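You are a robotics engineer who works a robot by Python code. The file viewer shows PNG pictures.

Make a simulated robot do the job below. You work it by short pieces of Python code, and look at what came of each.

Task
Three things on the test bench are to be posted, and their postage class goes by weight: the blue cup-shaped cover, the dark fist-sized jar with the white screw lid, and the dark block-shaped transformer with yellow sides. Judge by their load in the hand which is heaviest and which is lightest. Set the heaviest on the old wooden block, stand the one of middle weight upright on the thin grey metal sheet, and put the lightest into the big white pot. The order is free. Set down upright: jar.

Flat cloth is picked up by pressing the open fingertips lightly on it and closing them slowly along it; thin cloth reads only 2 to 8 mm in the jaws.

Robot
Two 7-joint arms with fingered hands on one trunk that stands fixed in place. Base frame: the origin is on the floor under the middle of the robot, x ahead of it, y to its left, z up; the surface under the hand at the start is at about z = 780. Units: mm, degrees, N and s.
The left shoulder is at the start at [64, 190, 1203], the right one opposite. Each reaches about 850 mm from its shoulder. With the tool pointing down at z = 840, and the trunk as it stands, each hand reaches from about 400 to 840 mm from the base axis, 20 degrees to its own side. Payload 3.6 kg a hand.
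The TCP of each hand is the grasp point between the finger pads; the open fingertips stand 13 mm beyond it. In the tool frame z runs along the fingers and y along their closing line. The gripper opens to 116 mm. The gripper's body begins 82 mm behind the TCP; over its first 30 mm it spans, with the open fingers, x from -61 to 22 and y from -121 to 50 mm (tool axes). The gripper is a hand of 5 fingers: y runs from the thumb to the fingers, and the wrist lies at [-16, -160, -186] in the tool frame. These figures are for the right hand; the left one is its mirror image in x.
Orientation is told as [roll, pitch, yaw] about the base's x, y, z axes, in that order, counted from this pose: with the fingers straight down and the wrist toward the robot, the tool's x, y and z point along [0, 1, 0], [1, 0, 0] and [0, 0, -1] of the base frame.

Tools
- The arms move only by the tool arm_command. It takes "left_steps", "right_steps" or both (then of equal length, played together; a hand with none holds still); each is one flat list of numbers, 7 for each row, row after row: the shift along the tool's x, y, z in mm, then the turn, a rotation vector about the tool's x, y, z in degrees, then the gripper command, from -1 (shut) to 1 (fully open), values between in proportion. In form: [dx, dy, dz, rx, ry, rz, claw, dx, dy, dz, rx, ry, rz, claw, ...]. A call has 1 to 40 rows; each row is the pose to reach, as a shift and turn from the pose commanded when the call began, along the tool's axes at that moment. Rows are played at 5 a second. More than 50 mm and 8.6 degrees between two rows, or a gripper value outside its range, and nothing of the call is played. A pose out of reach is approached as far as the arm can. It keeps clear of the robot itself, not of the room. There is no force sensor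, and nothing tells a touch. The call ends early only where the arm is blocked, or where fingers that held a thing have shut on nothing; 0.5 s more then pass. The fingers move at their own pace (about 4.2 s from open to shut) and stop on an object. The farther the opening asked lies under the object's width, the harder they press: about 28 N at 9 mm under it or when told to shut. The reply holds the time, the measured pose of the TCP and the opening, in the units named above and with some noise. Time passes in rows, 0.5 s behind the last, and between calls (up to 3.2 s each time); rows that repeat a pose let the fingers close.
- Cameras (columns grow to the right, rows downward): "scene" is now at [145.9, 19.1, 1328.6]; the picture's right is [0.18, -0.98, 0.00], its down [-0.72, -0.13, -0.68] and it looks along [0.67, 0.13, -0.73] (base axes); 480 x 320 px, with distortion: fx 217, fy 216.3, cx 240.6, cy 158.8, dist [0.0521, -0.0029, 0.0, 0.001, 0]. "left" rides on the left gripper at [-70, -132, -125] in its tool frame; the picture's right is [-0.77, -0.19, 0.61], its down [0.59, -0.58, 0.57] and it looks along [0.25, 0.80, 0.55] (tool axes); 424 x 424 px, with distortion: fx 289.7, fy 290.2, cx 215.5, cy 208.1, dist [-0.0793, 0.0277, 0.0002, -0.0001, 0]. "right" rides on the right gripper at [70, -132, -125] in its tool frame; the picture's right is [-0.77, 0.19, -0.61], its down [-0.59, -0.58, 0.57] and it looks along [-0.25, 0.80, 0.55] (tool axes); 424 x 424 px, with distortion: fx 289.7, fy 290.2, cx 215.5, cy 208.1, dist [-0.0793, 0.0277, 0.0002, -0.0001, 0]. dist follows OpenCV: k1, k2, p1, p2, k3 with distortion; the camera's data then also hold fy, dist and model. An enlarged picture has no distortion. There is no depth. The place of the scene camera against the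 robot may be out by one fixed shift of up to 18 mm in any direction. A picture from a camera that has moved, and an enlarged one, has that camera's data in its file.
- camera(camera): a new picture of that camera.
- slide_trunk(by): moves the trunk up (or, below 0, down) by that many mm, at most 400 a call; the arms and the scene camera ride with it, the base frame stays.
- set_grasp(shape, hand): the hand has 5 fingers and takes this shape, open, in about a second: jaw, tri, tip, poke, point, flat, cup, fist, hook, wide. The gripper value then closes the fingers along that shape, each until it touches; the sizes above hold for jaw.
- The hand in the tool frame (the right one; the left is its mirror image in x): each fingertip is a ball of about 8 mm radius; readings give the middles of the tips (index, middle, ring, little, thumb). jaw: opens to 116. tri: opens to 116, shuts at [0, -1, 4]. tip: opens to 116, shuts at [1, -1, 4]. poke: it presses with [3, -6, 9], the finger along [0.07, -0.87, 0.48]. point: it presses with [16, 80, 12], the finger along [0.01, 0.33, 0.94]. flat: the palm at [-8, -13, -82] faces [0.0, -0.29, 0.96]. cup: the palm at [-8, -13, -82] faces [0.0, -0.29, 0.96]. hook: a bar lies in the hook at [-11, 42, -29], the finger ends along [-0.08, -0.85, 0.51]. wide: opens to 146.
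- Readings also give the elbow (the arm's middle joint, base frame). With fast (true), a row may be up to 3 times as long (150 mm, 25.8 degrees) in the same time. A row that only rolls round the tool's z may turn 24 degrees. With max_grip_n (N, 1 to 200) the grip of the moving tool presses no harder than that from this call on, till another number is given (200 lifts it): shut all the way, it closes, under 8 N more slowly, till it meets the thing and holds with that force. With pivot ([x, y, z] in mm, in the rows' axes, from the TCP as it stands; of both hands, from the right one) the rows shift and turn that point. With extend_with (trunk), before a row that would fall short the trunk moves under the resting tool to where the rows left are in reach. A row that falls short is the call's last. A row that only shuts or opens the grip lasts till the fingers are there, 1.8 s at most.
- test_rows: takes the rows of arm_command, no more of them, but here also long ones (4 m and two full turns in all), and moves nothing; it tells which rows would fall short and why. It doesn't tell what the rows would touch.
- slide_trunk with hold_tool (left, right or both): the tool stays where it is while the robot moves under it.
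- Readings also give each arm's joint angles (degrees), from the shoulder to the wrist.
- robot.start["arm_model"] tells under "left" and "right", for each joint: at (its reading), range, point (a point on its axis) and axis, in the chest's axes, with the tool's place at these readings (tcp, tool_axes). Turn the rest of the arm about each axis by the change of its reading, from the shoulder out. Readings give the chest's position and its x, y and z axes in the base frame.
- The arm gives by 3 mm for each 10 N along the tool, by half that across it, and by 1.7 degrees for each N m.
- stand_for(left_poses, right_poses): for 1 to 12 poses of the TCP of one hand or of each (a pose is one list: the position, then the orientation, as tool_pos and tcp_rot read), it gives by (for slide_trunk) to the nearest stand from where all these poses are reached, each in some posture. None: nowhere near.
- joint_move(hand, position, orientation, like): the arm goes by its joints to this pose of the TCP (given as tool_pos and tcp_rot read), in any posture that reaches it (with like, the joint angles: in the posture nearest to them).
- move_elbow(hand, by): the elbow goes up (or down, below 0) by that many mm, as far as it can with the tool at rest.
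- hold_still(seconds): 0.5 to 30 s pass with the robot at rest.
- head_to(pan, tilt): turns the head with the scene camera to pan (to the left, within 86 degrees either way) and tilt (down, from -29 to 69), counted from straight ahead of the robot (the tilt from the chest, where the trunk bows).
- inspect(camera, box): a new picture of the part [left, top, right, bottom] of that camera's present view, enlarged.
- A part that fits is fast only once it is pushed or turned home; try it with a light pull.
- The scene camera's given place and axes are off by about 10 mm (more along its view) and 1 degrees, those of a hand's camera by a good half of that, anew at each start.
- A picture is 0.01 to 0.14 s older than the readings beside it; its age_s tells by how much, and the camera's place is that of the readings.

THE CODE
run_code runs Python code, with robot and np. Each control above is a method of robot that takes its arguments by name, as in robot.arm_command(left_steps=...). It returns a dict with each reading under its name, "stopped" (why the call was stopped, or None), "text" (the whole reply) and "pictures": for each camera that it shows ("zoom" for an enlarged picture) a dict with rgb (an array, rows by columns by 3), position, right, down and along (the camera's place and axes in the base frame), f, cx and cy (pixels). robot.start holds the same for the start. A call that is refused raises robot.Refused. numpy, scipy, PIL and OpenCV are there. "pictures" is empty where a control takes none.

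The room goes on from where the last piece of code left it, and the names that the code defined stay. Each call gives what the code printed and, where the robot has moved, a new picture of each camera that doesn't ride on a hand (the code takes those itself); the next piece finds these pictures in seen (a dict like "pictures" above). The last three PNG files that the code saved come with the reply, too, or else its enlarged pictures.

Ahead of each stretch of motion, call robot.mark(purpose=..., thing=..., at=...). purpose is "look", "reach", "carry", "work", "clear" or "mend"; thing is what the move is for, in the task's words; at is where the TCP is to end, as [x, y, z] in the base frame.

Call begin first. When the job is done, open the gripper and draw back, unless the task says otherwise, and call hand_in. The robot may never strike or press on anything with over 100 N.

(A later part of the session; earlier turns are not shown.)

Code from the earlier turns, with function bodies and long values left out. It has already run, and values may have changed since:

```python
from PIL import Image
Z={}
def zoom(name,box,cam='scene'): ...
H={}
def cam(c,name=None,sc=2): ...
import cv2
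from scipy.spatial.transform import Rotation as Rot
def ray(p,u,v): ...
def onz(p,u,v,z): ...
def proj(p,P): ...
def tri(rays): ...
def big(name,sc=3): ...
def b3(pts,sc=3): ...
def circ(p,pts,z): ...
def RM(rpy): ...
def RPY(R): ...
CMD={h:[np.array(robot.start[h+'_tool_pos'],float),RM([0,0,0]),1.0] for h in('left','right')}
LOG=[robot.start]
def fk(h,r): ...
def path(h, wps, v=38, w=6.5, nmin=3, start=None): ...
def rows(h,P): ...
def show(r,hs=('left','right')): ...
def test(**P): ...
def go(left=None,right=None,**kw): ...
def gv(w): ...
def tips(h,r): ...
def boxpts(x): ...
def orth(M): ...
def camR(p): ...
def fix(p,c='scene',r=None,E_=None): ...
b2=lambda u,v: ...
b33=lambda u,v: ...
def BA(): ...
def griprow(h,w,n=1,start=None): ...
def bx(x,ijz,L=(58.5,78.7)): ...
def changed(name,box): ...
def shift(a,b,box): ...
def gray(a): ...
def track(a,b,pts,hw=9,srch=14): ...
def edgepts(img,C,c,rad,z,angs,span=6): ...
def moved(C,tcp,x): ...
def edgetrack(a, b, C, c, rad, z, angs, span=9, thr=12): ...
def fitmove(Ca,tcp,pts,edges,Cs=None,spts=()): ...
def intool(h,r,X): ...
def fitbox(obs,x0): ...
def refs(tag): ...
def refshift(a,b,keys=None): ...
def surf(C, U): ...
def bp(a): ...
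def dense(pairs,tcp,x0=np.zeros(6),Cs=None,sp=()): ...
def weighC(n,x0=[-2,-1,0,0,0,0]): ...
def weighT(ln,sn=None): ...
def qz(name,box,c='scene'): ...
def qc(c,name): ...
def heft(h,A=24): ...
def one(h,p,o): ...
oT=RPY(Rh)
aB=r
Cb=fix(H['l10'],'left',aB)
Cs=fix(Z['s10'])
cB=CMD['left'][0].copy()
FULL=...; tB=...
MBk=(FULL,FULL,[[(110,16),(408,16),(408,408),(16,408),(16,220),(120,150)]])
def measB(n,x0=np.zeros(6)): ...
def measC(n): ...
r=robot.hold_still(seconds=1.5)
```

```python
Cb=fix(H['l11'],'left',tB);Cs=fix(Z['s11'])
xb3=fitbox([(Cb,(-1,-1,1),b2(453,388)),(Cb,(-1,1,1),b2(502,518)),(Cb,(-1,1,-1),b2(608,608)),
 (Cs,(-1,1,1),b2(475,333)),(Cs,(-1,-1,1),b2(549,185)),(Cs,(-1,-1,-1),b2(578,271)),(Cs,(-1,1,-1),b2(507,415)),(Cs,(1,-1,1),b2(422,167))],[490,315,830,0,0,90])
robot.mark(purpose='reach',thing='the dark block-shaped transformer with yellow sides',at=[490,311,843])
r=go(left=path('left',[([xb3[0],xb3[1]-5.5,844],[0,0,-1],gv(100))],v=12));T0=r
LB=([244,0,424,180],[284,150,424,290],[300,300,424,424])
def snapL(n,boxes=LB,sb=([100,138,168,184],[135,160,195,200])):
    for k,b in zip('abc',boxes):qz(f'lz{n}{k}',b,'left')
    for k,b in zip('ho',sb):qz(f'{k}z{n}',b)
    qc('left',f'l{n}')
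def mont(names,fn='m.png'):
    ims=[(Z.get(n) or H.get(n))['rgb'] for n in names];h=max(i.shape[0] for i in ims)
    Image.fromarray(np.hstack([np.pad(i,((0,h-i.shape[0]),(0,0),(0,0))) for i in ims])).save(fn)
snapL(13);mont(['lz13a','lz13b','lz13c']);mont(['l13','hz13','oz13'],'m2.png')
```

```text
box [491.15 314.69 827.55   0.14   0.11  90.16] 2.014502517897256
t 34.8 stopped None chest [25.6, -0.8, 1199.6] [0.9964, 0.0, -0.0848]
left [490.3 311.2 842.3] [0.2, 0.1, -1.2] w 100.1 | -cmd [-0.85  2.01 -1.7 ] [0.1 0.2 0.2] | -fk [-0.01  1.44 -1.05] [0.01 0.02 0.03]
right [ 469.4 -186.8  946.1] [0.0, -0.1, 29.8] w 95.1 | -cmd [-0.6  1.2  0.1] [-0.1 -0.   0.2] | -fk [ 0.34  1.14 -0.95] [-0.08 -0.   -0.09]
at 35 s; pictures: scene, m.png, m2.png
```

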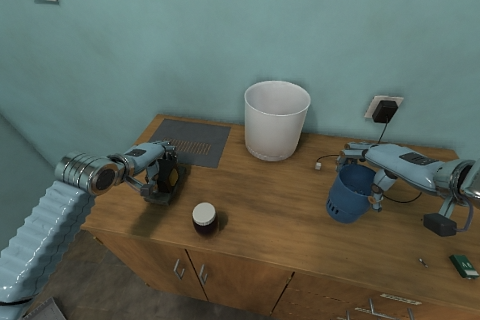

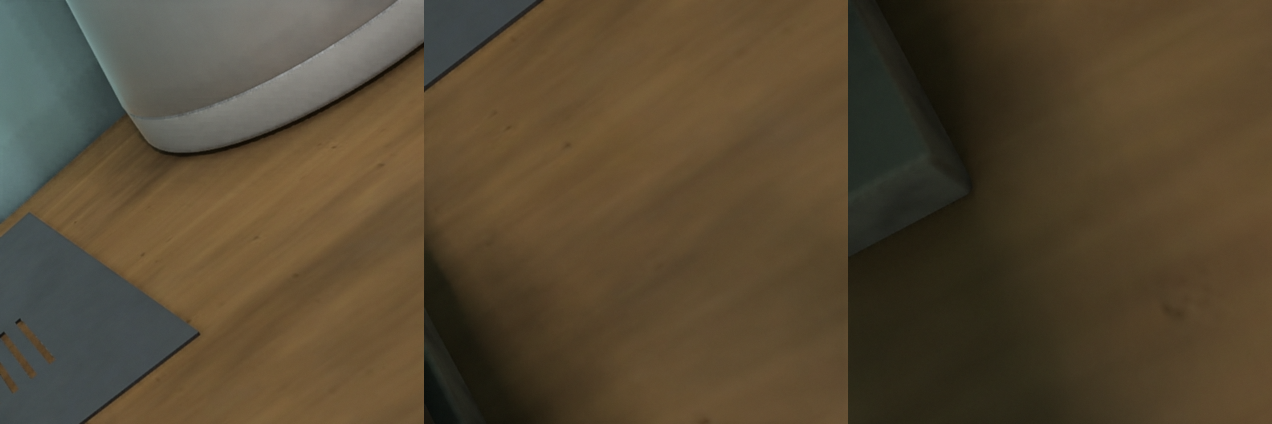

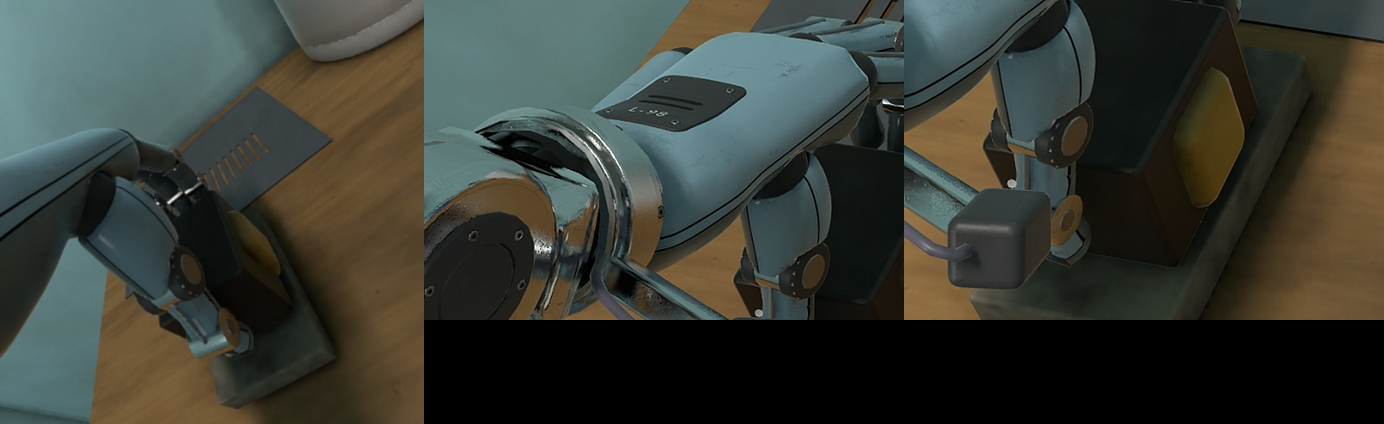

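```python
M13=(FULL,[[(16,16),(408,16),(408,408),(80,408),(16,280)]],[[(70,16),(408,16),(408,408),(16,408),(16,230),(105,180)]])
def measL(n,ref=13,r0=None,M=None,x0=np.zeros(6)):
    r0=r0 or T0
    return dense([(fix(Z[f'lz{ref}{k}'],'left',r0),Z[f'lz{n}{k}']['rgb'],m) for k,m in zip('abc',M or M13)],r0['left_tool_pos'],x0)
robot.mark(purpose='work',thing='the dark block-shaped transformer with yellow sides (judging its load in the hand)',at=[490,311,848])
r=go(left=griprow('left',62));print(r['left_fingertips']);snapL(14);measL(14)
print(track(Z['oz13']['rgb'],Z['oz14']['rgb'],[(310,85),(290,195),(395,65)],16))
r=go(left=path('left',[(CMD['left'][0]+[0,0,5],[0,0,-1],gv(62))]));print(r['left_fingertips']);snapL(15);measL(15,x0=[0,0,3,0,0,0])
print(track(Z['oz13']['rgb'],Z['oz15']['rgb'],[(310,85),(290,195),(395,65)],16))
print(track(Z['hz13']['rgb'],Z['hz15']['rgb'],[(230,110)],16))
mont(['l15','oz14','oz15'],'m2.png')
```

```text
t 36.1 stopped None chest [25.3, -1.0, 1199.6] [0.9964, 0.0002, -0.0846]
left [489.4 310.5 842.5] [0.3, -0.4, -1.2] w 87.7 | -cmd [-1.75  1.31 -1.5 ] [-0.4  0.3  0.2] | -fk [-0.26  0.38 -1.42] [0.02 0.11 0.05]
right [ 469.4 -186.1  945.9] [0.0, -0.1, 29.8] w 95.1 | -cmd [-0.6  1.9 -0.1] [-0.1 -0.   0.2] | -fk [ 0.56  1.91 -1.21] [-0.06 -0.01 -0.08]
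[[-9.2, 47.3, 3.9], [9.5, 45.9, 4.9], [26.7, 47.1, -0.4], [43.8, 41.6, -17.2], [0.6, -53.8, 5.0]]
move [-1.03  0.39  0.68  0.04 -0.48  0.05] sd [0.   0.   0.01 0.   0.   0.  ] rms 0.72
[[310.    85.     5.3   -8.1    0.99]
 [290.   195.     8.74  -9.19   0.94]
 [395.    65.     0.36  -1.51   0.97]]
t 37.2 stopped None chest [26.1, 0.5, 1198.8] [0.9963, -0.0003, -0.0855]
left [490.4 311.8 845.6] [0.2, 0.1, -1.0] w 88.5 | -cmd [-0.75  2.61 -3.4 ] [0.1 0.2 0. ] | -fk [0.28 1.38 0.23] [-0.02  0.05 -0.15]
right [ 468.4 -185.5  945.3] [0.0, -0.1, 29.8] w 95.2 | -cmd [-1.6  2.5 -0.7] [-0.1 -0.   0.2] | -fk [-0.93  1.37 -0.72] [-0.12 -0.   -0.11]
[[-8.7, 47.5, 4.0], [10.4, 47.5, 5.2], [26.9, 47.9, -1.0], [43.8, 41.6, -17.2], [0.6, -53.8, 5.0]]
move [-0.37  0.41  2.57  0.04  0.09  0.07] sd [0.   0.   0.01 0.   0.   0.  ] rms 0.71
[[310.    85.     4.47 -12.62   0.99]
 [290.   195.     7.33 -11.81   0.96]
 [395.    65.    -0.28  -0.45   0.98]]
[[230.   110.    -4.57  -4.6    0.98]]
at 37 s; pictures: scene, m2.png
```

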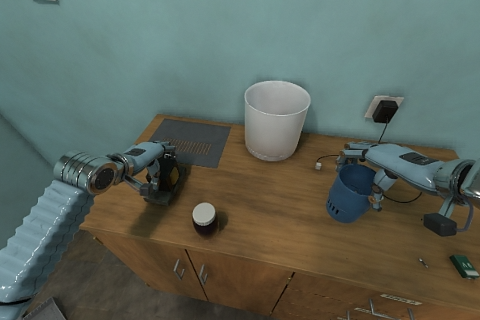

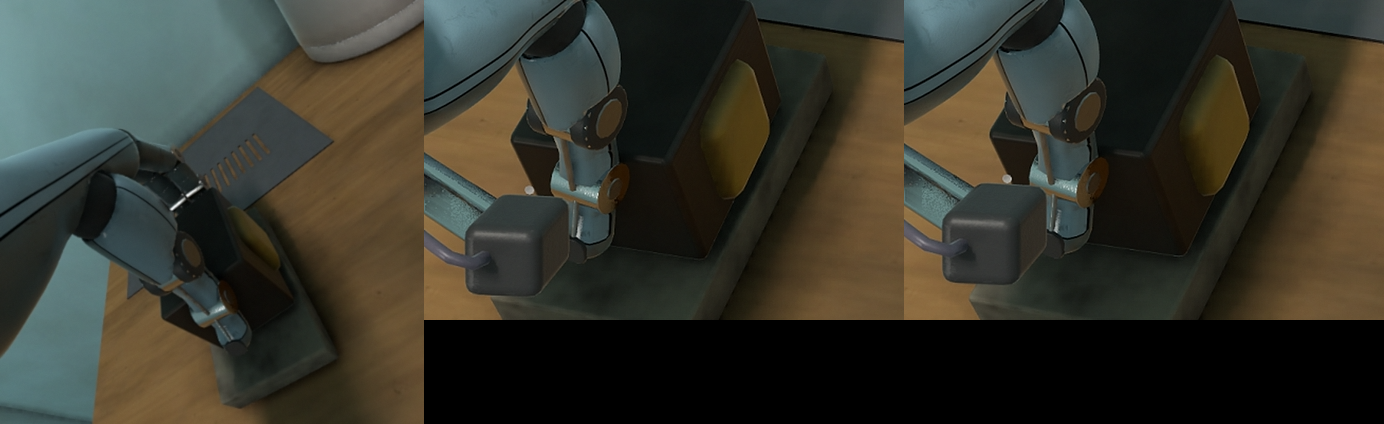

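```python
P=path('left',[(CMD['left'][0]+[0,0,2],[0,0,-1],gv(62))],nmin=2)
r=go(left=P);print(r['left_fingertips']);snapL(16);measL(16,x0=[0,0,4.5,0,0,0])
print(track(Z['oz15']['rgb'],Z['oz16']['rgb'],[(315,75),(297,185),(395,65)],16))
print(track(H['l15']['rgb'],H['l16']['rgb'],[(240,215),(275,262),(292,300)],9))
mont(['l16','oz15','oz16'],'m2.png')
```

```text
t 37.9 stopped None chest [26.2, 0.5, 1198.8] [0.9963, -0.0001, -0.0856]
left [490.6 309.7 848.2] [0.1, 0.1, -1.0] w 88.5 | -cmd [-0.55  0.51 -2.8 ] [0.1 0.1 0. ] | -fk [-0.29 -1.06  0.14] [ 0.08 -0.07 -0.11]
right [ 468.4 -185.5  945.2] [0.0, -0.1, 29.8] w 95.2 | -cmd [-1.6  2.5 -0.8] [-0.1 -0.   0.2] | -fk [-1.02  1.27 -0.78] [-0.13 -0.   -0.1 ]
[[-8.7, 47.5, 4.0], [10.4, 47.5, 5.2], [26.9, 47.9, -1.0], [43.8, 41.6, -17.2], [0.0, -52.3, 5.3]]
move [0.38 0.03 5.18 0.06 0.04 0.07] sd [0.   0.   0.01 0.   0.   0.  ] rms 0.75
[[315.    75.     0.54  -6.95   0.99]
 [297.   185.     2.05  -6.2    0.99]
 [395.    65.     0.23  -0.07   0.99]]
[[240.   215.     1.6    1.71   0.98]
 [275.   262.     0.53  -0.94   0.97]
 [292.   300.     1.08  -0.71   0.97]]
at 38 s; pictures: scene, m2.png
```

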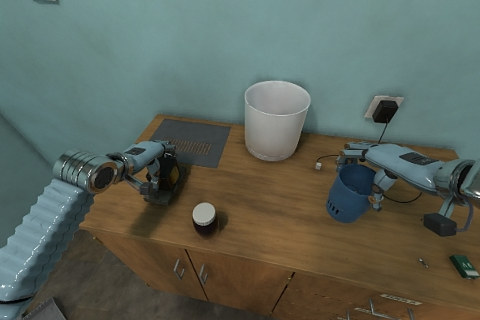

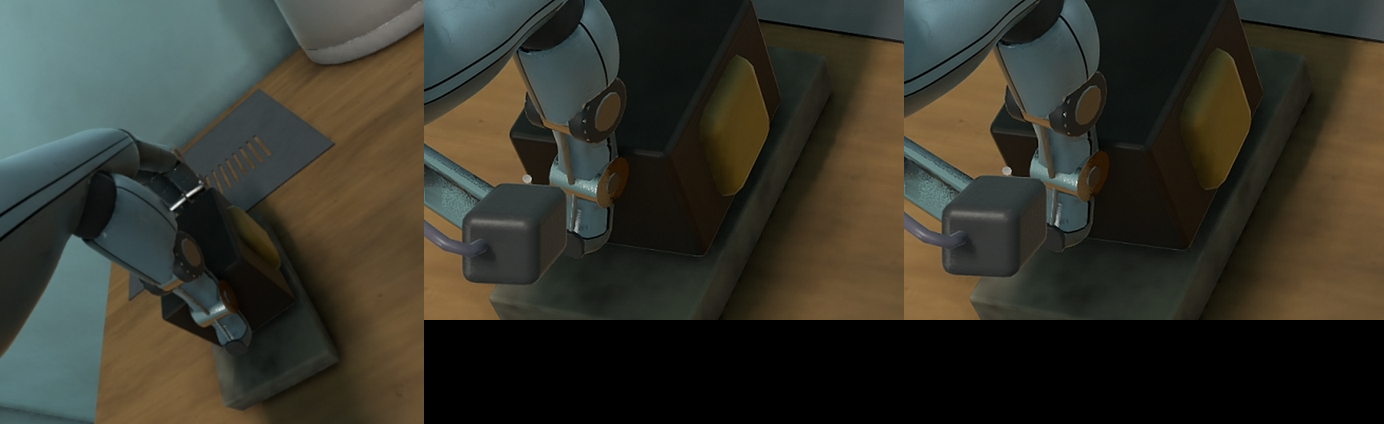

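```python
qz('lo16',[150,165,340,355],'left');big('lo16',2)
qz('so16',[140,152,194,198]);big('so16',2)
```

```text
at 38 s; pictures: lo16_b.png, so16_b.png
```

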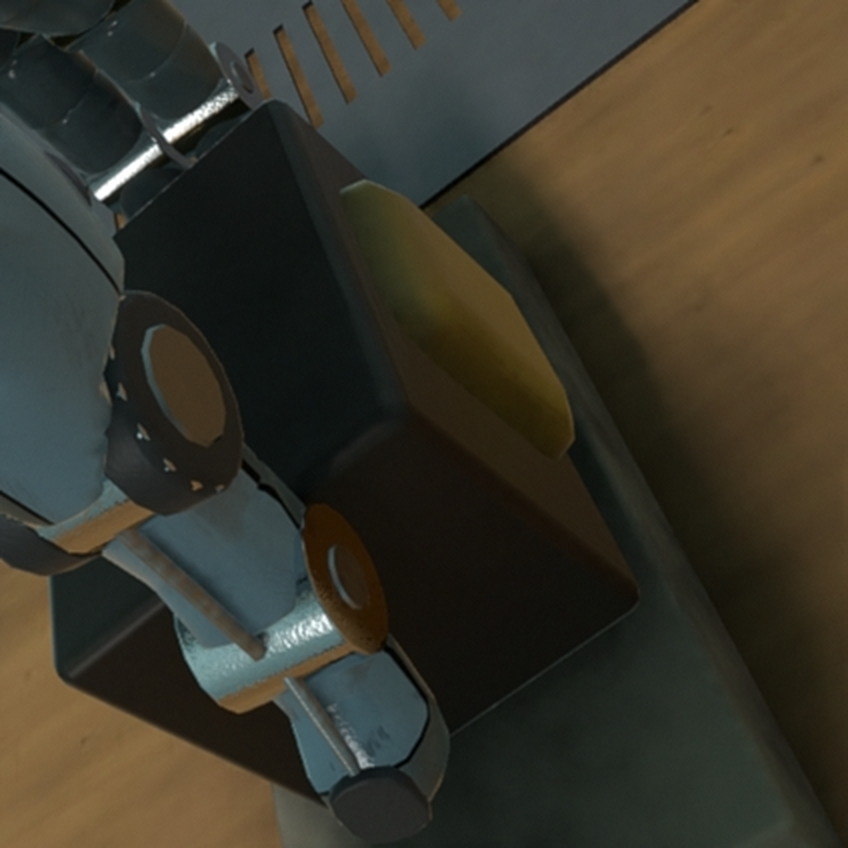

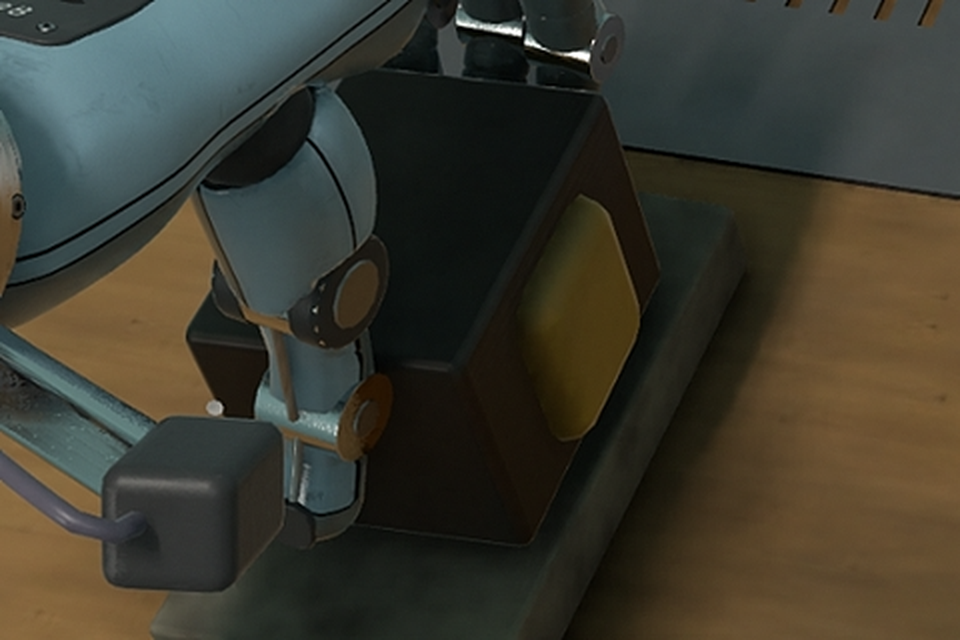

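```python
Cb=moved(fix(Z['lo16'],'left',T0),np.array(T0['left_tool_pos']),np.array([0.38,0.03,5.18,0.06,0.04,0.07]));Cs=fix(Z['so16'])
xb4=fitbox([(Cb,(-1,-1,1),b2(274,95)),(Cb,(-1,1,1),b2(405,420)),(Cb,(-1,1,-1),b2(644,602)),(Cb,(1,1,1),b2(54,678)),
 (Cs,(-1,1,1),b2(459,372)),(Cs,(-1,-1,1),b2(604,90)),(Cs,(-1,-1,-1),b2(663,272)),(Cs,(-1,1,-1),b2(531,547)),(Cs,(1,1,1),b2(183,337))],[490,315,830,0,0,90])
for x in(xb3,xb4):
    R=Rot.from_euler('xyz',x[3:],degrees=True).as_matrix();print([round((x[:3]+R@(np.array([i*29.25,j*39.35,-29.1])))[2],1) for i in(-1,1) for j in(-1,1)])
print(track(Z['oz13']['rgb'],Z['oz16']['rgb'],[(345,118),(275,258)],10,22))
print(track(Z['oz15']['rgb'],Z['oz16']['rgb'],[(352,106),(280,250)],10,22))
```

```text
box [494.4  313.3  833.25   1.32   1.88  90.95] 6.069491278591613
[np.float64(798.4), np.float64(798.6), np.float64(798.3), np.float64(798.5)]
[np.float64(804.2), np.float64(806.0), np.float64(802.3), np.float64(804.1)]
[[345.   118.     6.85 -15.4    0.99]
 [275.   258.    10.04 -17.44   0.83]]
[[352.   106.     2.29  -5.41   0.98]
 [280.   250.     2.83  -5.5    0.93]]
at 38 s; pictures: none, as the robot has not moved
```

```python
prev=16
for i,F in enumerate((12,6,3,1.5)):
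    n=17+i
    r=go(left=griprow('left',62),max_grip_n=F);snapL(n);print('F',F);measL(n,x0=[0,0,5.5,0,0,0])
    t=track(Z['oz16']['rgb'],Z[f'oz{n}']['rgb'],[(315,68),(299,179),(354,100),(395,65)],12,24);print(t)
    if np.nanmean(t[:3,3])>4:break
mont([f'l{n}','oz16',f'oz{n}'],'m2.png')
```

```text
t 38.6 stopped None chest [26.0, 0.5, 1198.9] [0.9963, 0.0, -0.0854]
left [490.5 309.8 848.7] [0.2, 0.0, -1.0] w 87.5 | -cmd [-0.65  0.61 -2.3 ] [-0.   0.2  0. ] | -fk [-0.21 -1.1   0.43] [-0.01 -0.05 -0.17]
right [ 468.3 -185.4  945.1] [0.0, -0.1, 29.8] w 95.2 | -cmd [-1.7  2.6 -0.9] [-0.1 -0.   0.2] | -fk [-0.99  1.31 -1.05] [-0.12 -0.   -0.09]
F 12
move [ 0.23  0.14  5.61  0.08 -0.01  0.06] sd [0.   0.   0.01 0.   0.   0.  ] rms 0.75
[[315.    68.    -1.36   7.51   0.99]
 [299.   179.    -3.63   6.51   0.98]
 [354.   100.    -2.21   7.57   0.97]
 [395.    65.     0.16  -0.33   0.98]]
at 39 s; pictures: scene, m2.png
```

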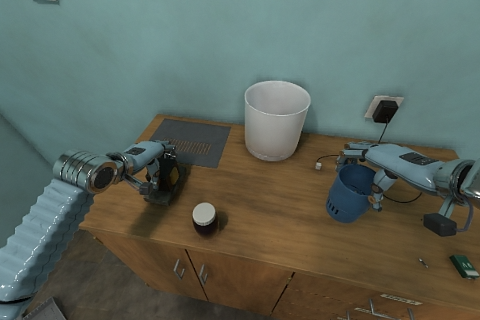

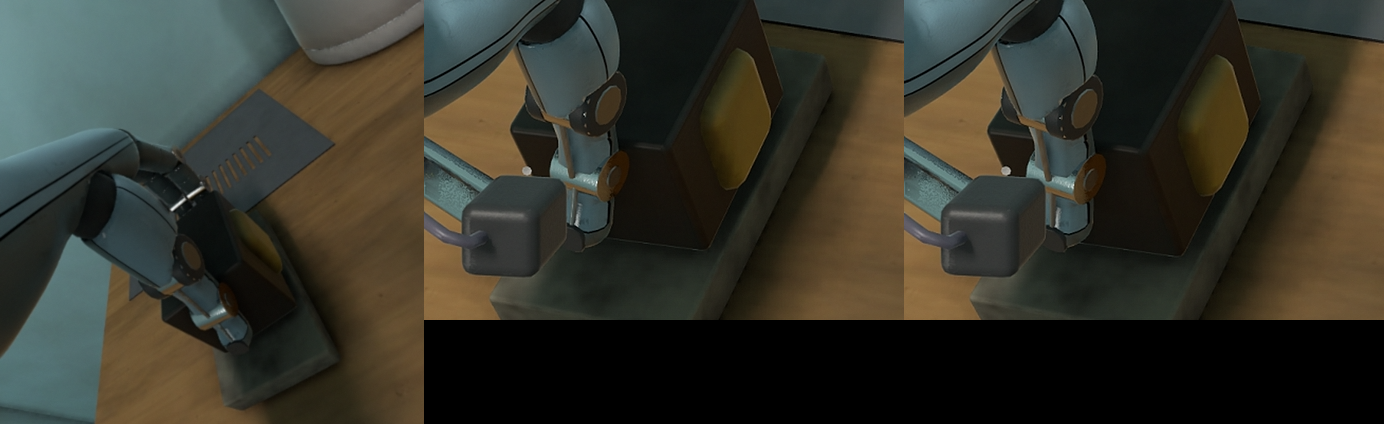

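```python
robot.mark(purpose='clear',thing='the dark block-shaped transformer with yellow sides',at=[490,311,849])
r=go(left=griprow('left',108),max_grip_n=200);snapL(18);measL(18,x0=[0,0,6.5,0,0,0])
print(track(Z['oz16']['rgb'],Z['oz18']['rgb'],[(315,68),(299,179),(354,100),(395,65)],12,24))
print(track(Z['hz16']['rgb'],Z['hz18']['rgb'],[(230,105)],16))
mont(['l18','oz17','oz18'],'m2.png')
```

```text
t 40.0 stopped None chest [25.4, 0.6, 1199.4] [0.9964, 0.0, -0.0849]
left [490.8 309.7 851.1] [0.2, 0.0, -1.1] w 108.1 | -cmd [-0.35  0.51  0.1 ] [-0.   0.2  0.1] | -fk [ 0.79 -0.59 -0.08] [-0.02  0.08 -0.08]
right [ 467.9 -185.8  945.2] [0.0, -0.1, 29.8] w 95.2 | -cmd [-2.1  2.2 -0.8] [-0.1 -0.   0.2] | -fk [-0.94  0.74 -1.6 ] [-0.08 -0.   -0.09]
move [-0.53 -0.14  8.57  0.15 -0.03  0.06] sd [0.   0.   0.01 0.   0.   0.  ] rms 0.73
[[315.    68.    -3.57  18.26   0.99]
 [299.   179.    -6.15  15.57   0.95]
 [354.   100.    -4.83  12.07   0.98]
 [395.    65.     0.02  -0.6    0.97]]
[[230.   105.    -3.85  -4.8    1.  ]]
at 40 s; pictures: scene, m2.png
```

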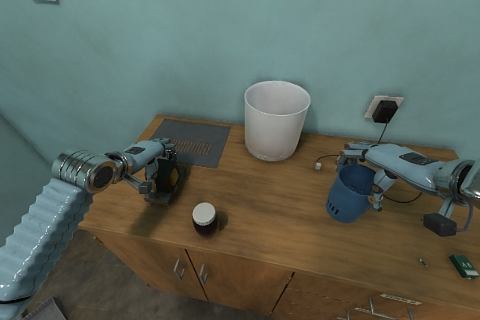

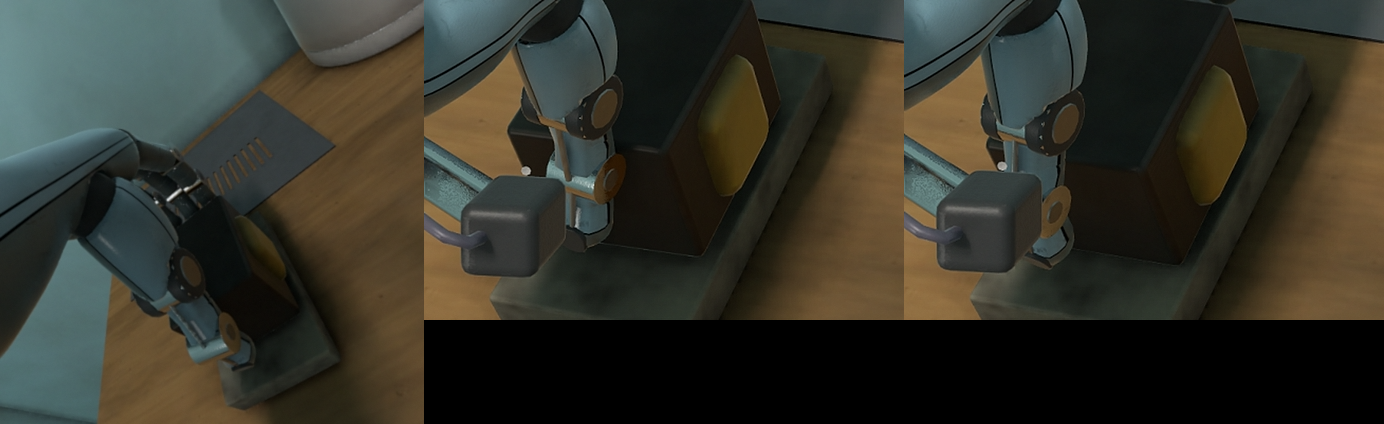

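```python
print('jar moved?',shift(Z['jar']['rgb'],robot.inspect(camera='scene',box=[175,190,235,250])['pictures']['zoom']['rgb'],(160,55,330,275)))
P=path('left',[([486,306,892],[0,0,-3],gv(108)),([420,215,912],[0,0,-24],gv(104)),([377,147,900],[0,0,-40],gv(100))],v=34)
test(left=P)
robot.mark(purpose='reach',thing='the dark fist-sized jar with the white screw lid',at=[377,149,842])
r=go(left=P);aJ=r
cam('left','l19');zoom('j19',[160,170,250,250]);big('j19',2)
```

```text
jar moved? [0.87 0.61 1.  ]
[10] every row is in reach
left fingertips at the last pose, as now bent (base frame): [[417.0, 101.0, 894.0], [429.0, 115.0, 895.0], [441.0, 129.0, 900.0], [453.0, 140.0, 917.0], [327.0, 188.0, 895.0]]
t 42.5 stopped None chest [25.1, 0.3, 1198.0] [0.9963, 0.0, -0.0855]
left [375.5 147.9 901. ] [0.1, 0.0, -40.2] w 100.5 | -cmd [-1.5  0.9  1. ] [-0.   0.1  0.2] | -fk [1.58 0.07 0.07] [-0.01 -0.1  -0.06]
right [ 467.9 -185.9  945.4] [0.0, -0.1, 29.8] w 95.2 | -cmd [-2.1  2.1 -0.6] [-0.1 -0.   0.2] | -fk [-0.67  0.55 -1.27] [ 0.01  0.02 -0.04]
l19 {'position': array([ 229.4,  180.9, 1027.1]), 'right': array([-0.64, -0.46, -0.61]), 'down': array([-0.06,  0.82, -0.56]), 'along': array([ 0.77, -0.32, -0.56]), 'f': 289.7, 'cx': 215.5, 'cy': 208.1, 'fy': 290.2, 'dist': array([-0.08,  0.03,  0.  , -0.  ,  0.  ]), 'model': 'radial', 'age_s': 0.048}
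j19 (320, 480, 3) {'position': array([ 145.6,   18.9, 1329.1]), 'right': array([ 0.19, -0.98, -0.  ]), 'down': array([-0.72, -0.13, -0.69]), 'along': array([ 0.67,  0.13, -0.73]), 'f': 873.8, 'cx': 382.3, 'cy': -45.1, 'age_s': 0.047}
at 42 s; pictures: scene, l19.png, j19.png, j19_b.png
```

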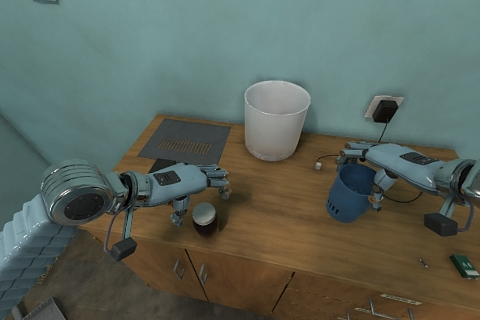

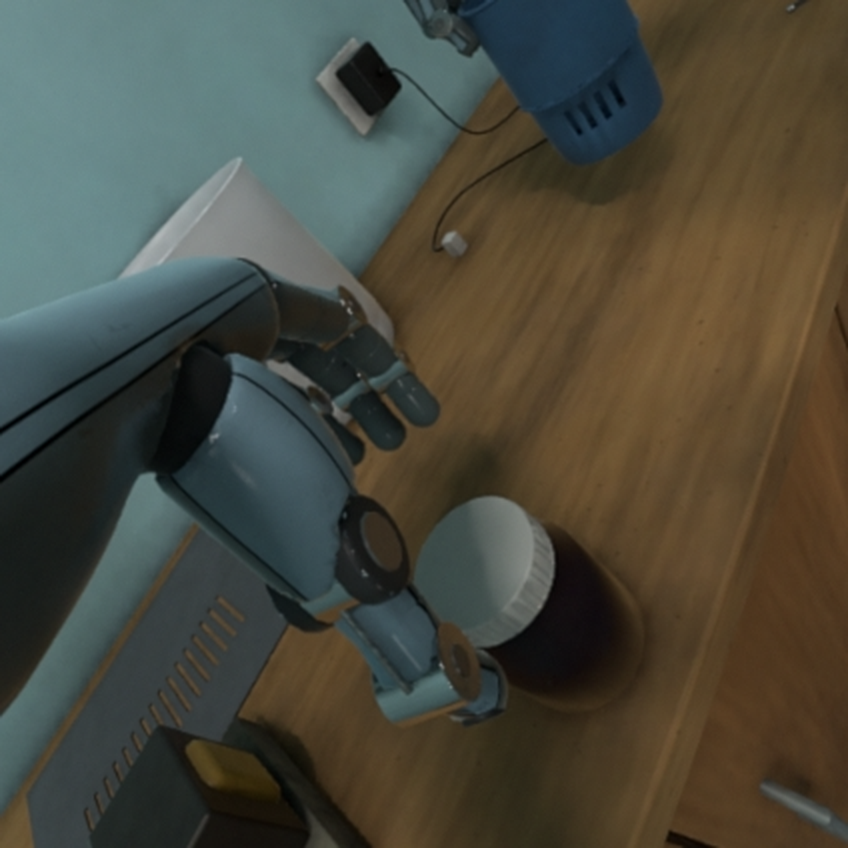

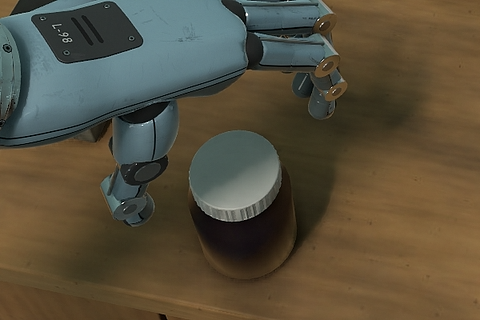

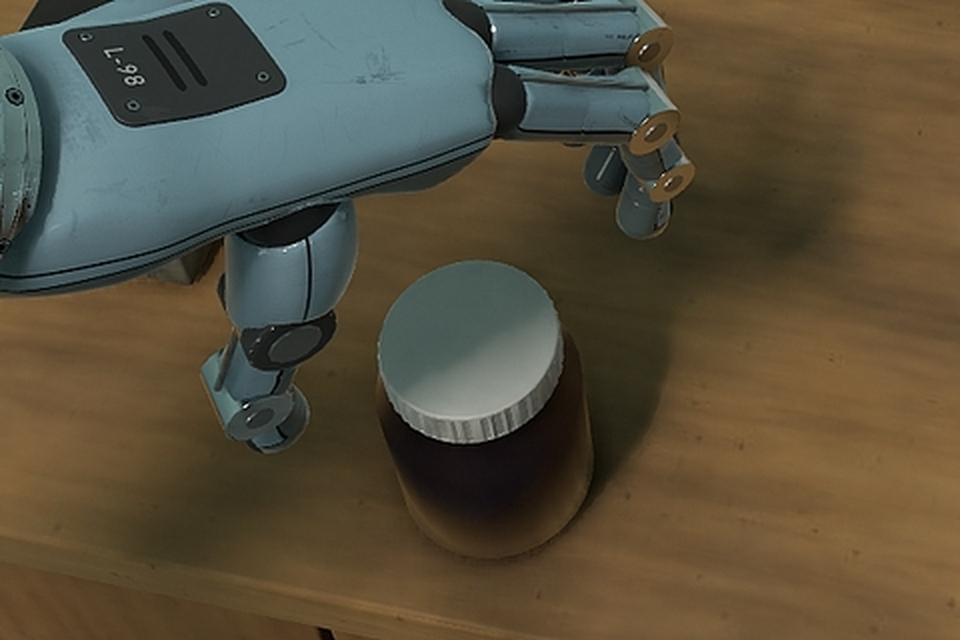

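```python
qz('lj',[195,230,335,370],'left')
def overlay(n,C,circs,sc=2):
    im=cv2.resize(Z[n]['rgb'] if n in Z else H[n]['rgb'],None,fx=sc,fy=sc,interpolation=cv2.INTER_CUBIC);im=np.clip((im/255.)**.7*255,0,255).astype(np.uint8)
    a=np.radians(np.arange(0,360,5))
    for (x,y,z,rad),col in zip(circs,[(255,0,0),(0,255,0),(0,200,255),(255,255,0),(255,0,255),(255,255,255)]):
        for q in proj(C,np.c_[x+rad*np.cos(a),y+rad*np.sin(a),z+0*a]):cv2.circle(im,tuple(int(round((t+.5)*sc-.5)) for t in q),1,col,-1)
    Image.fromarray(im).save(n+'_o.png')
cs=[(376.5,148.5,868,26.3),(376.5,148.5,854,26.3),(376.5,148.5,842,32),(376.5,148.5,782,32)]
overlay('lj',fix(Z['lj'],'left',aJ),cs);overlay('jar',fix(Z['jar']),cs)
```

```text
at 42 s; pictures: lj_o.png, jar_o.png
```

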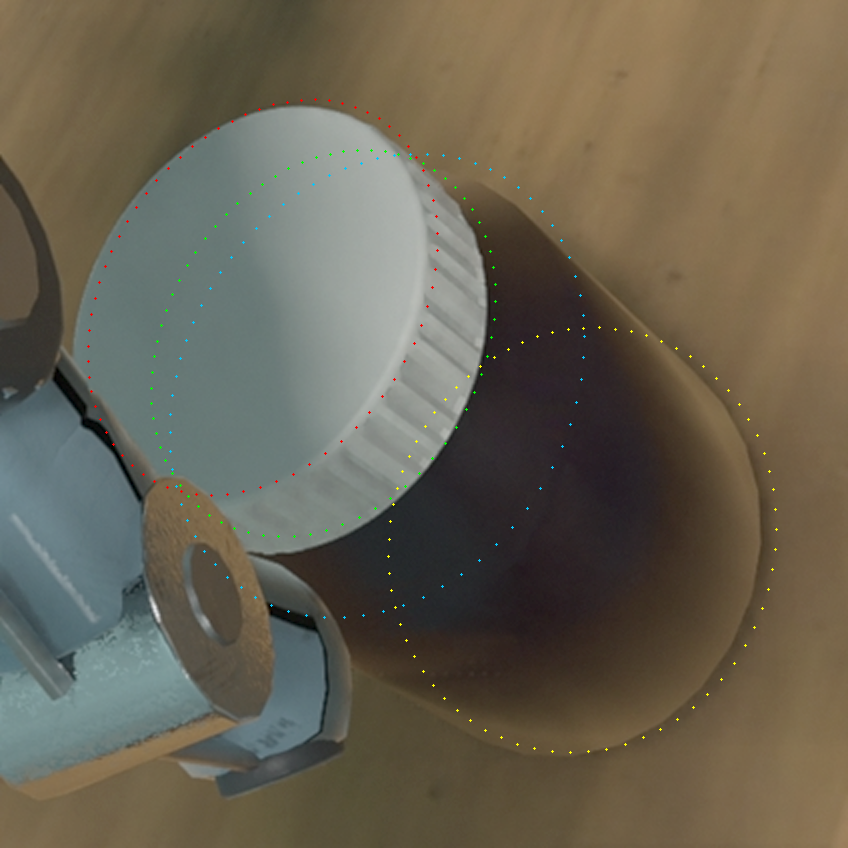

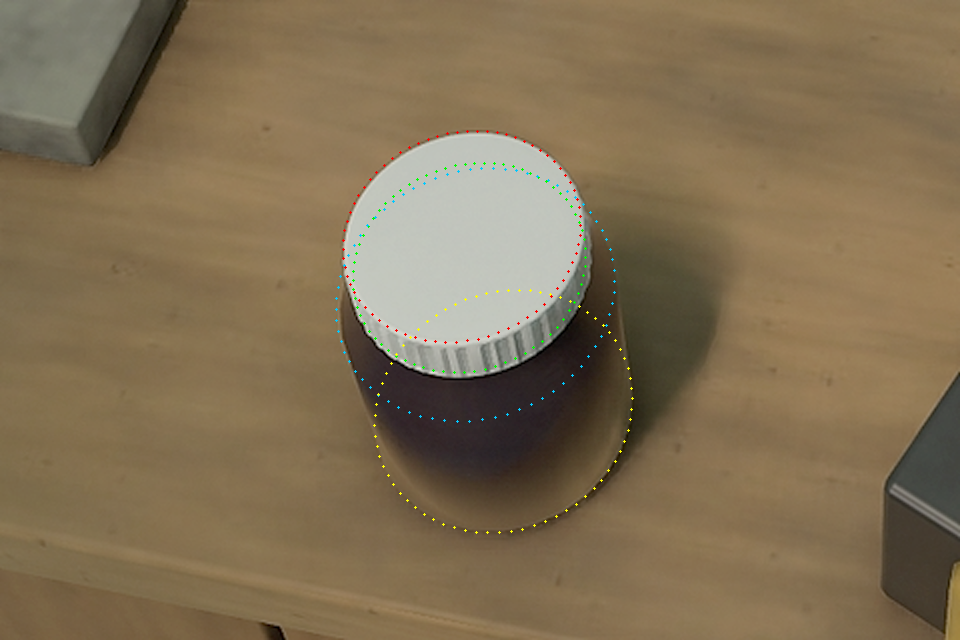

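```python
c=changed('j19',[160,170,250,250]);print('changed',c)
if c<.004:
    robot.mark(purpose='reach',thing='the dark fist-sized jar with the white screw lid',at=[377,149,864])
    P=path('left',[([377.5,148.5,863.5],[0,0,-40],gv(76))],v=14)
    r=go(left=P+griprow('left',42,1,P[-1]),max_grip_n=12);gJ=r;print(r['left_fingertips'])
    cam('left','l20');zoom('j20',[160,170,250,250]);big('j20',2)
```

```text
changed 0.0
t 44.9 stopped None chest [25.0, 0.3, 1197.9] [0.9963, 0.0, -0.0855]
left [376.3 148.4 862.8] [0.1, 0.0, -40.2] w 54.7 | -cmd [-1.2 -0.1 -0.7] [-0.   0.1  0.2] | -fk [ 1.43 -1.33  0.29] [ 0.07 -0.09 -0.05]
right [ 469.8 -187.5  946.7] [0.0, -0.1, 29.8] w 95.2 | -cmd [-0.2  0.5  0.7] [-0.1 -0.   0.2] | -fk [ 1.33 -1.05  0.13] [ 0.01  0.02 -0.04]
[[-9.1, 33.9, 5.0], [9.9, 35.0, 5.3], [26.7, 29.9, 0.3], [43.9, 32.9, -17.1], [0.3, -36.0, 5.4]]
l20 {'position': array([230.6, 181.2, 988.1]), 'right': array([-0.64, -0.47, -0.61]), 'down': array([-0.06,  0.82, -0.56]), 'along': array([ 0.77, -0.33, -0.55]), 'f': 289.7, 'cx': 215.5, 'cy': 208.1, 'fy': 290.2, 'dist': array([-0.08,  0.03,  0.  , -0.  ,  0.  ]), 'model': 'radial', 'age_s': 0.028}
j20 (320, 480, 3) {'position': array([ 145.6,   18.9, 1329.1]), 'right': array([ 0.19, -0.98, -0.  ]), 'down': array([-0.72, -0.13, -0.69]), 'along': array([ 0.67,  0.13, -0.73]), 'f': 873.8, 'cx': 382.3, 'cy': -45.1, 'age_s': 0.027}
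at 45 s; pictures: scene, l20.png, j20.png, j20_b.png
```

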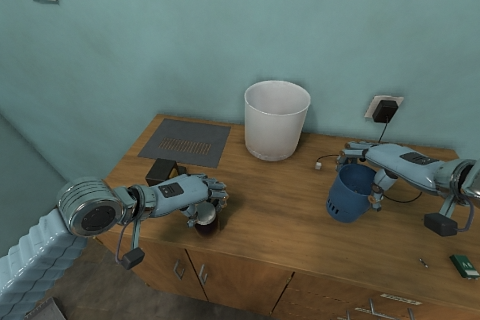

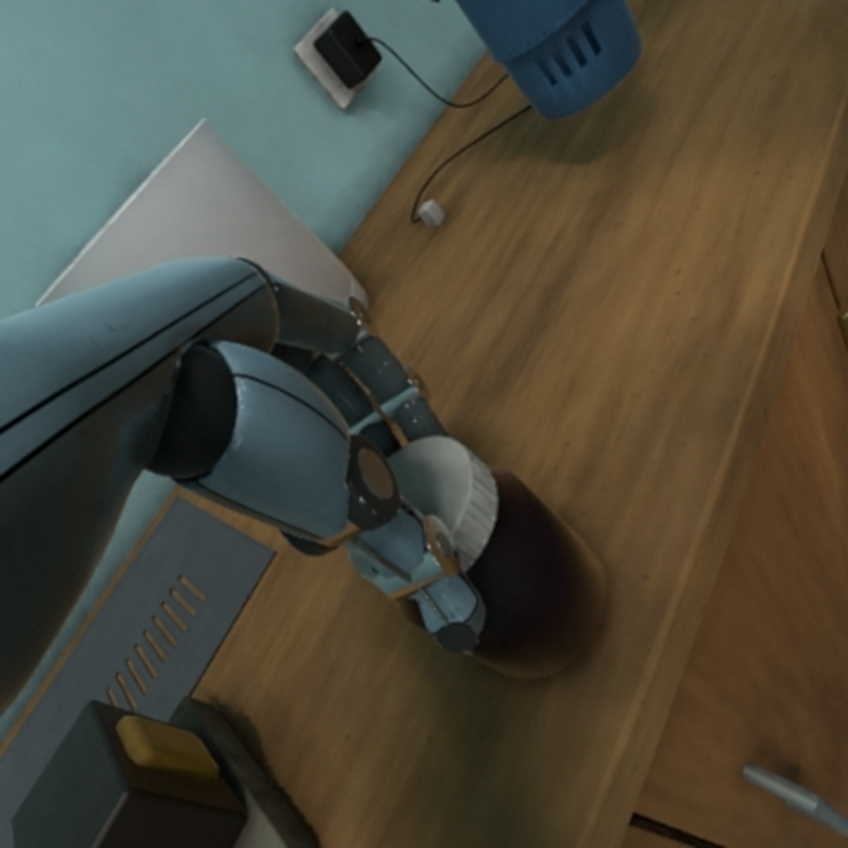

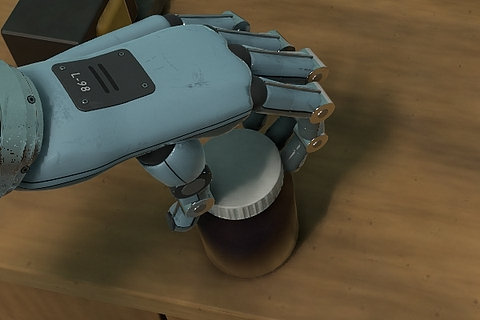

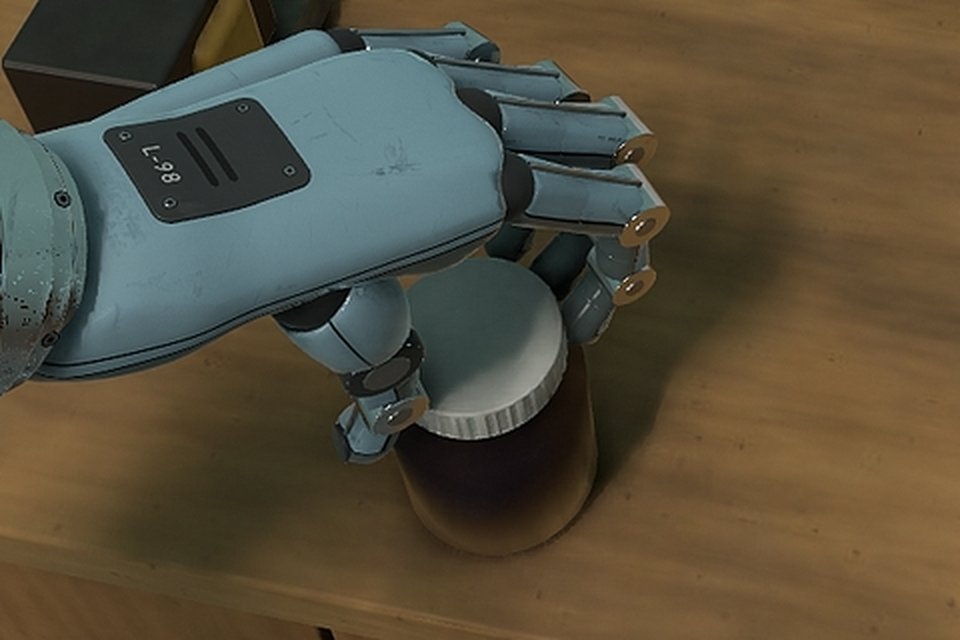

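```python
LJ=([10,0,250,160],[250,100,424,274],[160,300,424,424]);SJ=([150,172,218,218],[170,192,238,238])
snapL(20,LJ,SJ)
robot.mark(purpose='carry',thing='the dark fist-sized jar with the white screw lid',at=[377,149,873])
r=go(left=path('left',[([377.5,148.5,873.5],[0,0,-40],gv(42))],v=6));wJ=r;print(r['left_fingertips'])
snapL(21,LJ,SJ)
print(track(H['l20']['rgb'],H['l21']['rgb'],[(240,240),(244,262),(297,290)],10))
print(track(Z['oz20']['rgb'],Z['oz21']['rgb'],[(230,200)],30,30))
mont(['lz21a','lz21b','lz21c']);mont(['l21','oz20','oz21'],'m2.png')
```

```text
t 46.2 stopped None chest [25.2, 0.4, 1197.9] [0.9963, 0.0, -0.0856]
left [376.9 149.2 871.2] [0.1, 0.0, -40.2] w 52.7 | -cmd [-0.6  0.7 -2.3] [-0.   0.1  0.2] | -fk [ 1.34  0.09 -0.4 ] [ 0.   -0.02 -0.08]
right [ 469.9 -187.5  946.7] [0.0, -0.1, 29.8] w 95.2 | -cmd [-0.1  0.5  0.7] [-0.1 -0.   0.2] | -fk [ 1.48 -1.27  0.24] [-0.04 -0.07 -0.06]
[[-8.2, 33.3, 4.8], [9.9, 35.0, 5.3], [27.5, 27.9, -0.3], [43.3, 30.9, -16.9], [0.6, -33.5, 5.8]]
[[240.   240.    -0.12   1.     0.99]
 [244.   262.    -0.19   0.11   1.  ]
 [297.   290.    -7.1  -11.4    0.96]]
[[230.   200.    -2.33 -14.77   0.98]]
at 46 s; pictures: scene, m.png, m2.png
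```

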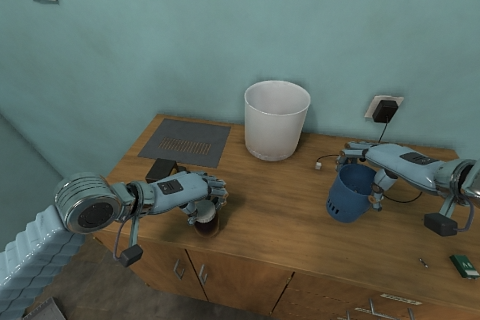

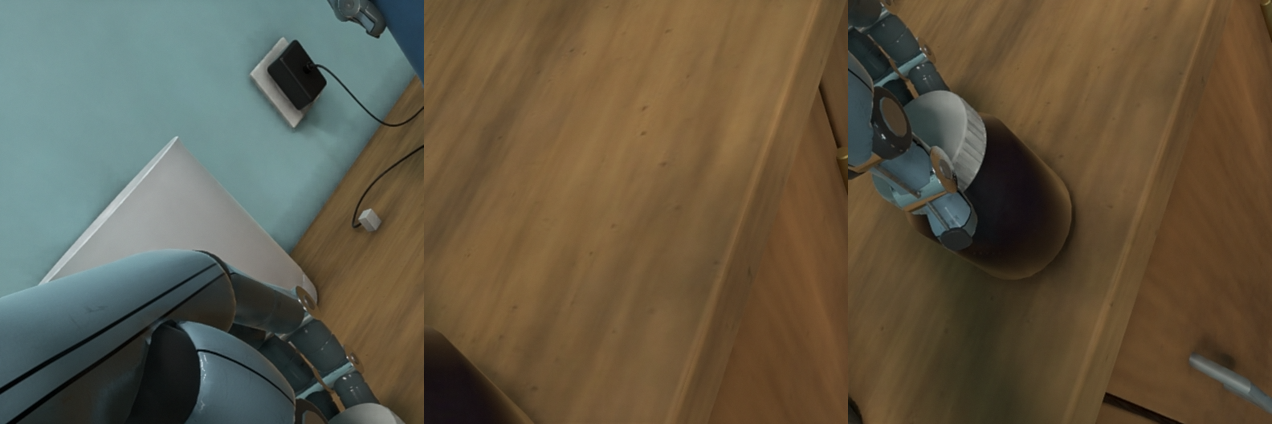

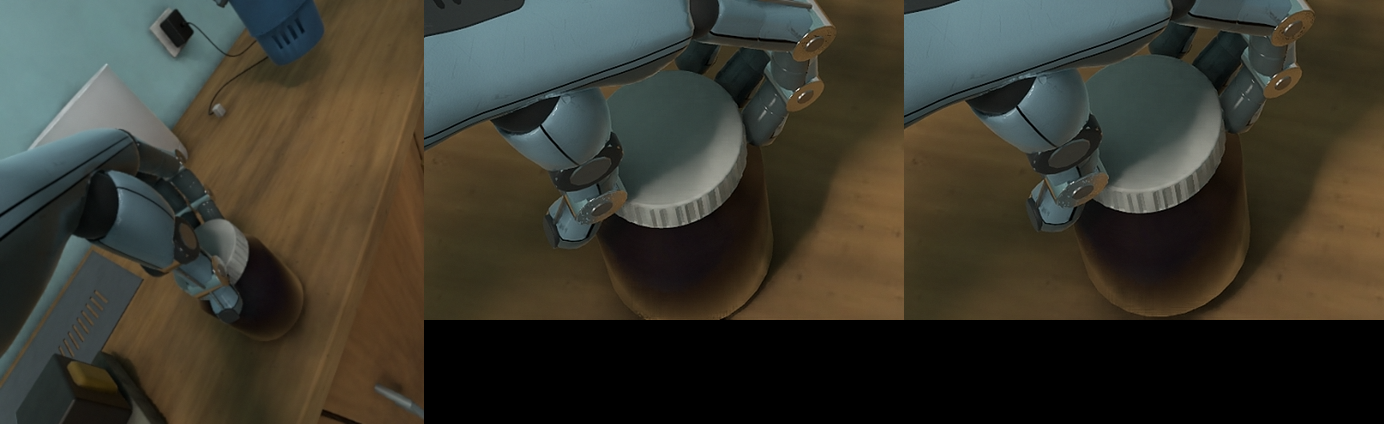

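```python
MJ=([[(20,20),(310,20),(400,90),(400,240),(300,240),(220,215),(60,240),(20,240)]],[[(16,16),(360,16),(230,380),(140,380),(16,270)]],[[(120,20),(340,20),(230,395),(40,395),(40,300),(220,300),(250,200),(150,80)]])
xJ=measL(21,20,gJ,MJ,[0,0,9,0,0,0])
qz('lj21',[180,200,330,350],'left');big('lj21',2)
qz('sj21',[180,192,234,246]);big('sj21',2)
```

```text
move [ 1.21 -0.26  8.8  -0.13  0.04 -0.02] sd [0.01 0.02 0.02 0.   0.   0.  ] rms 1.03
at 46 s; pictures: lj21_b.png, sj21_b.png
```

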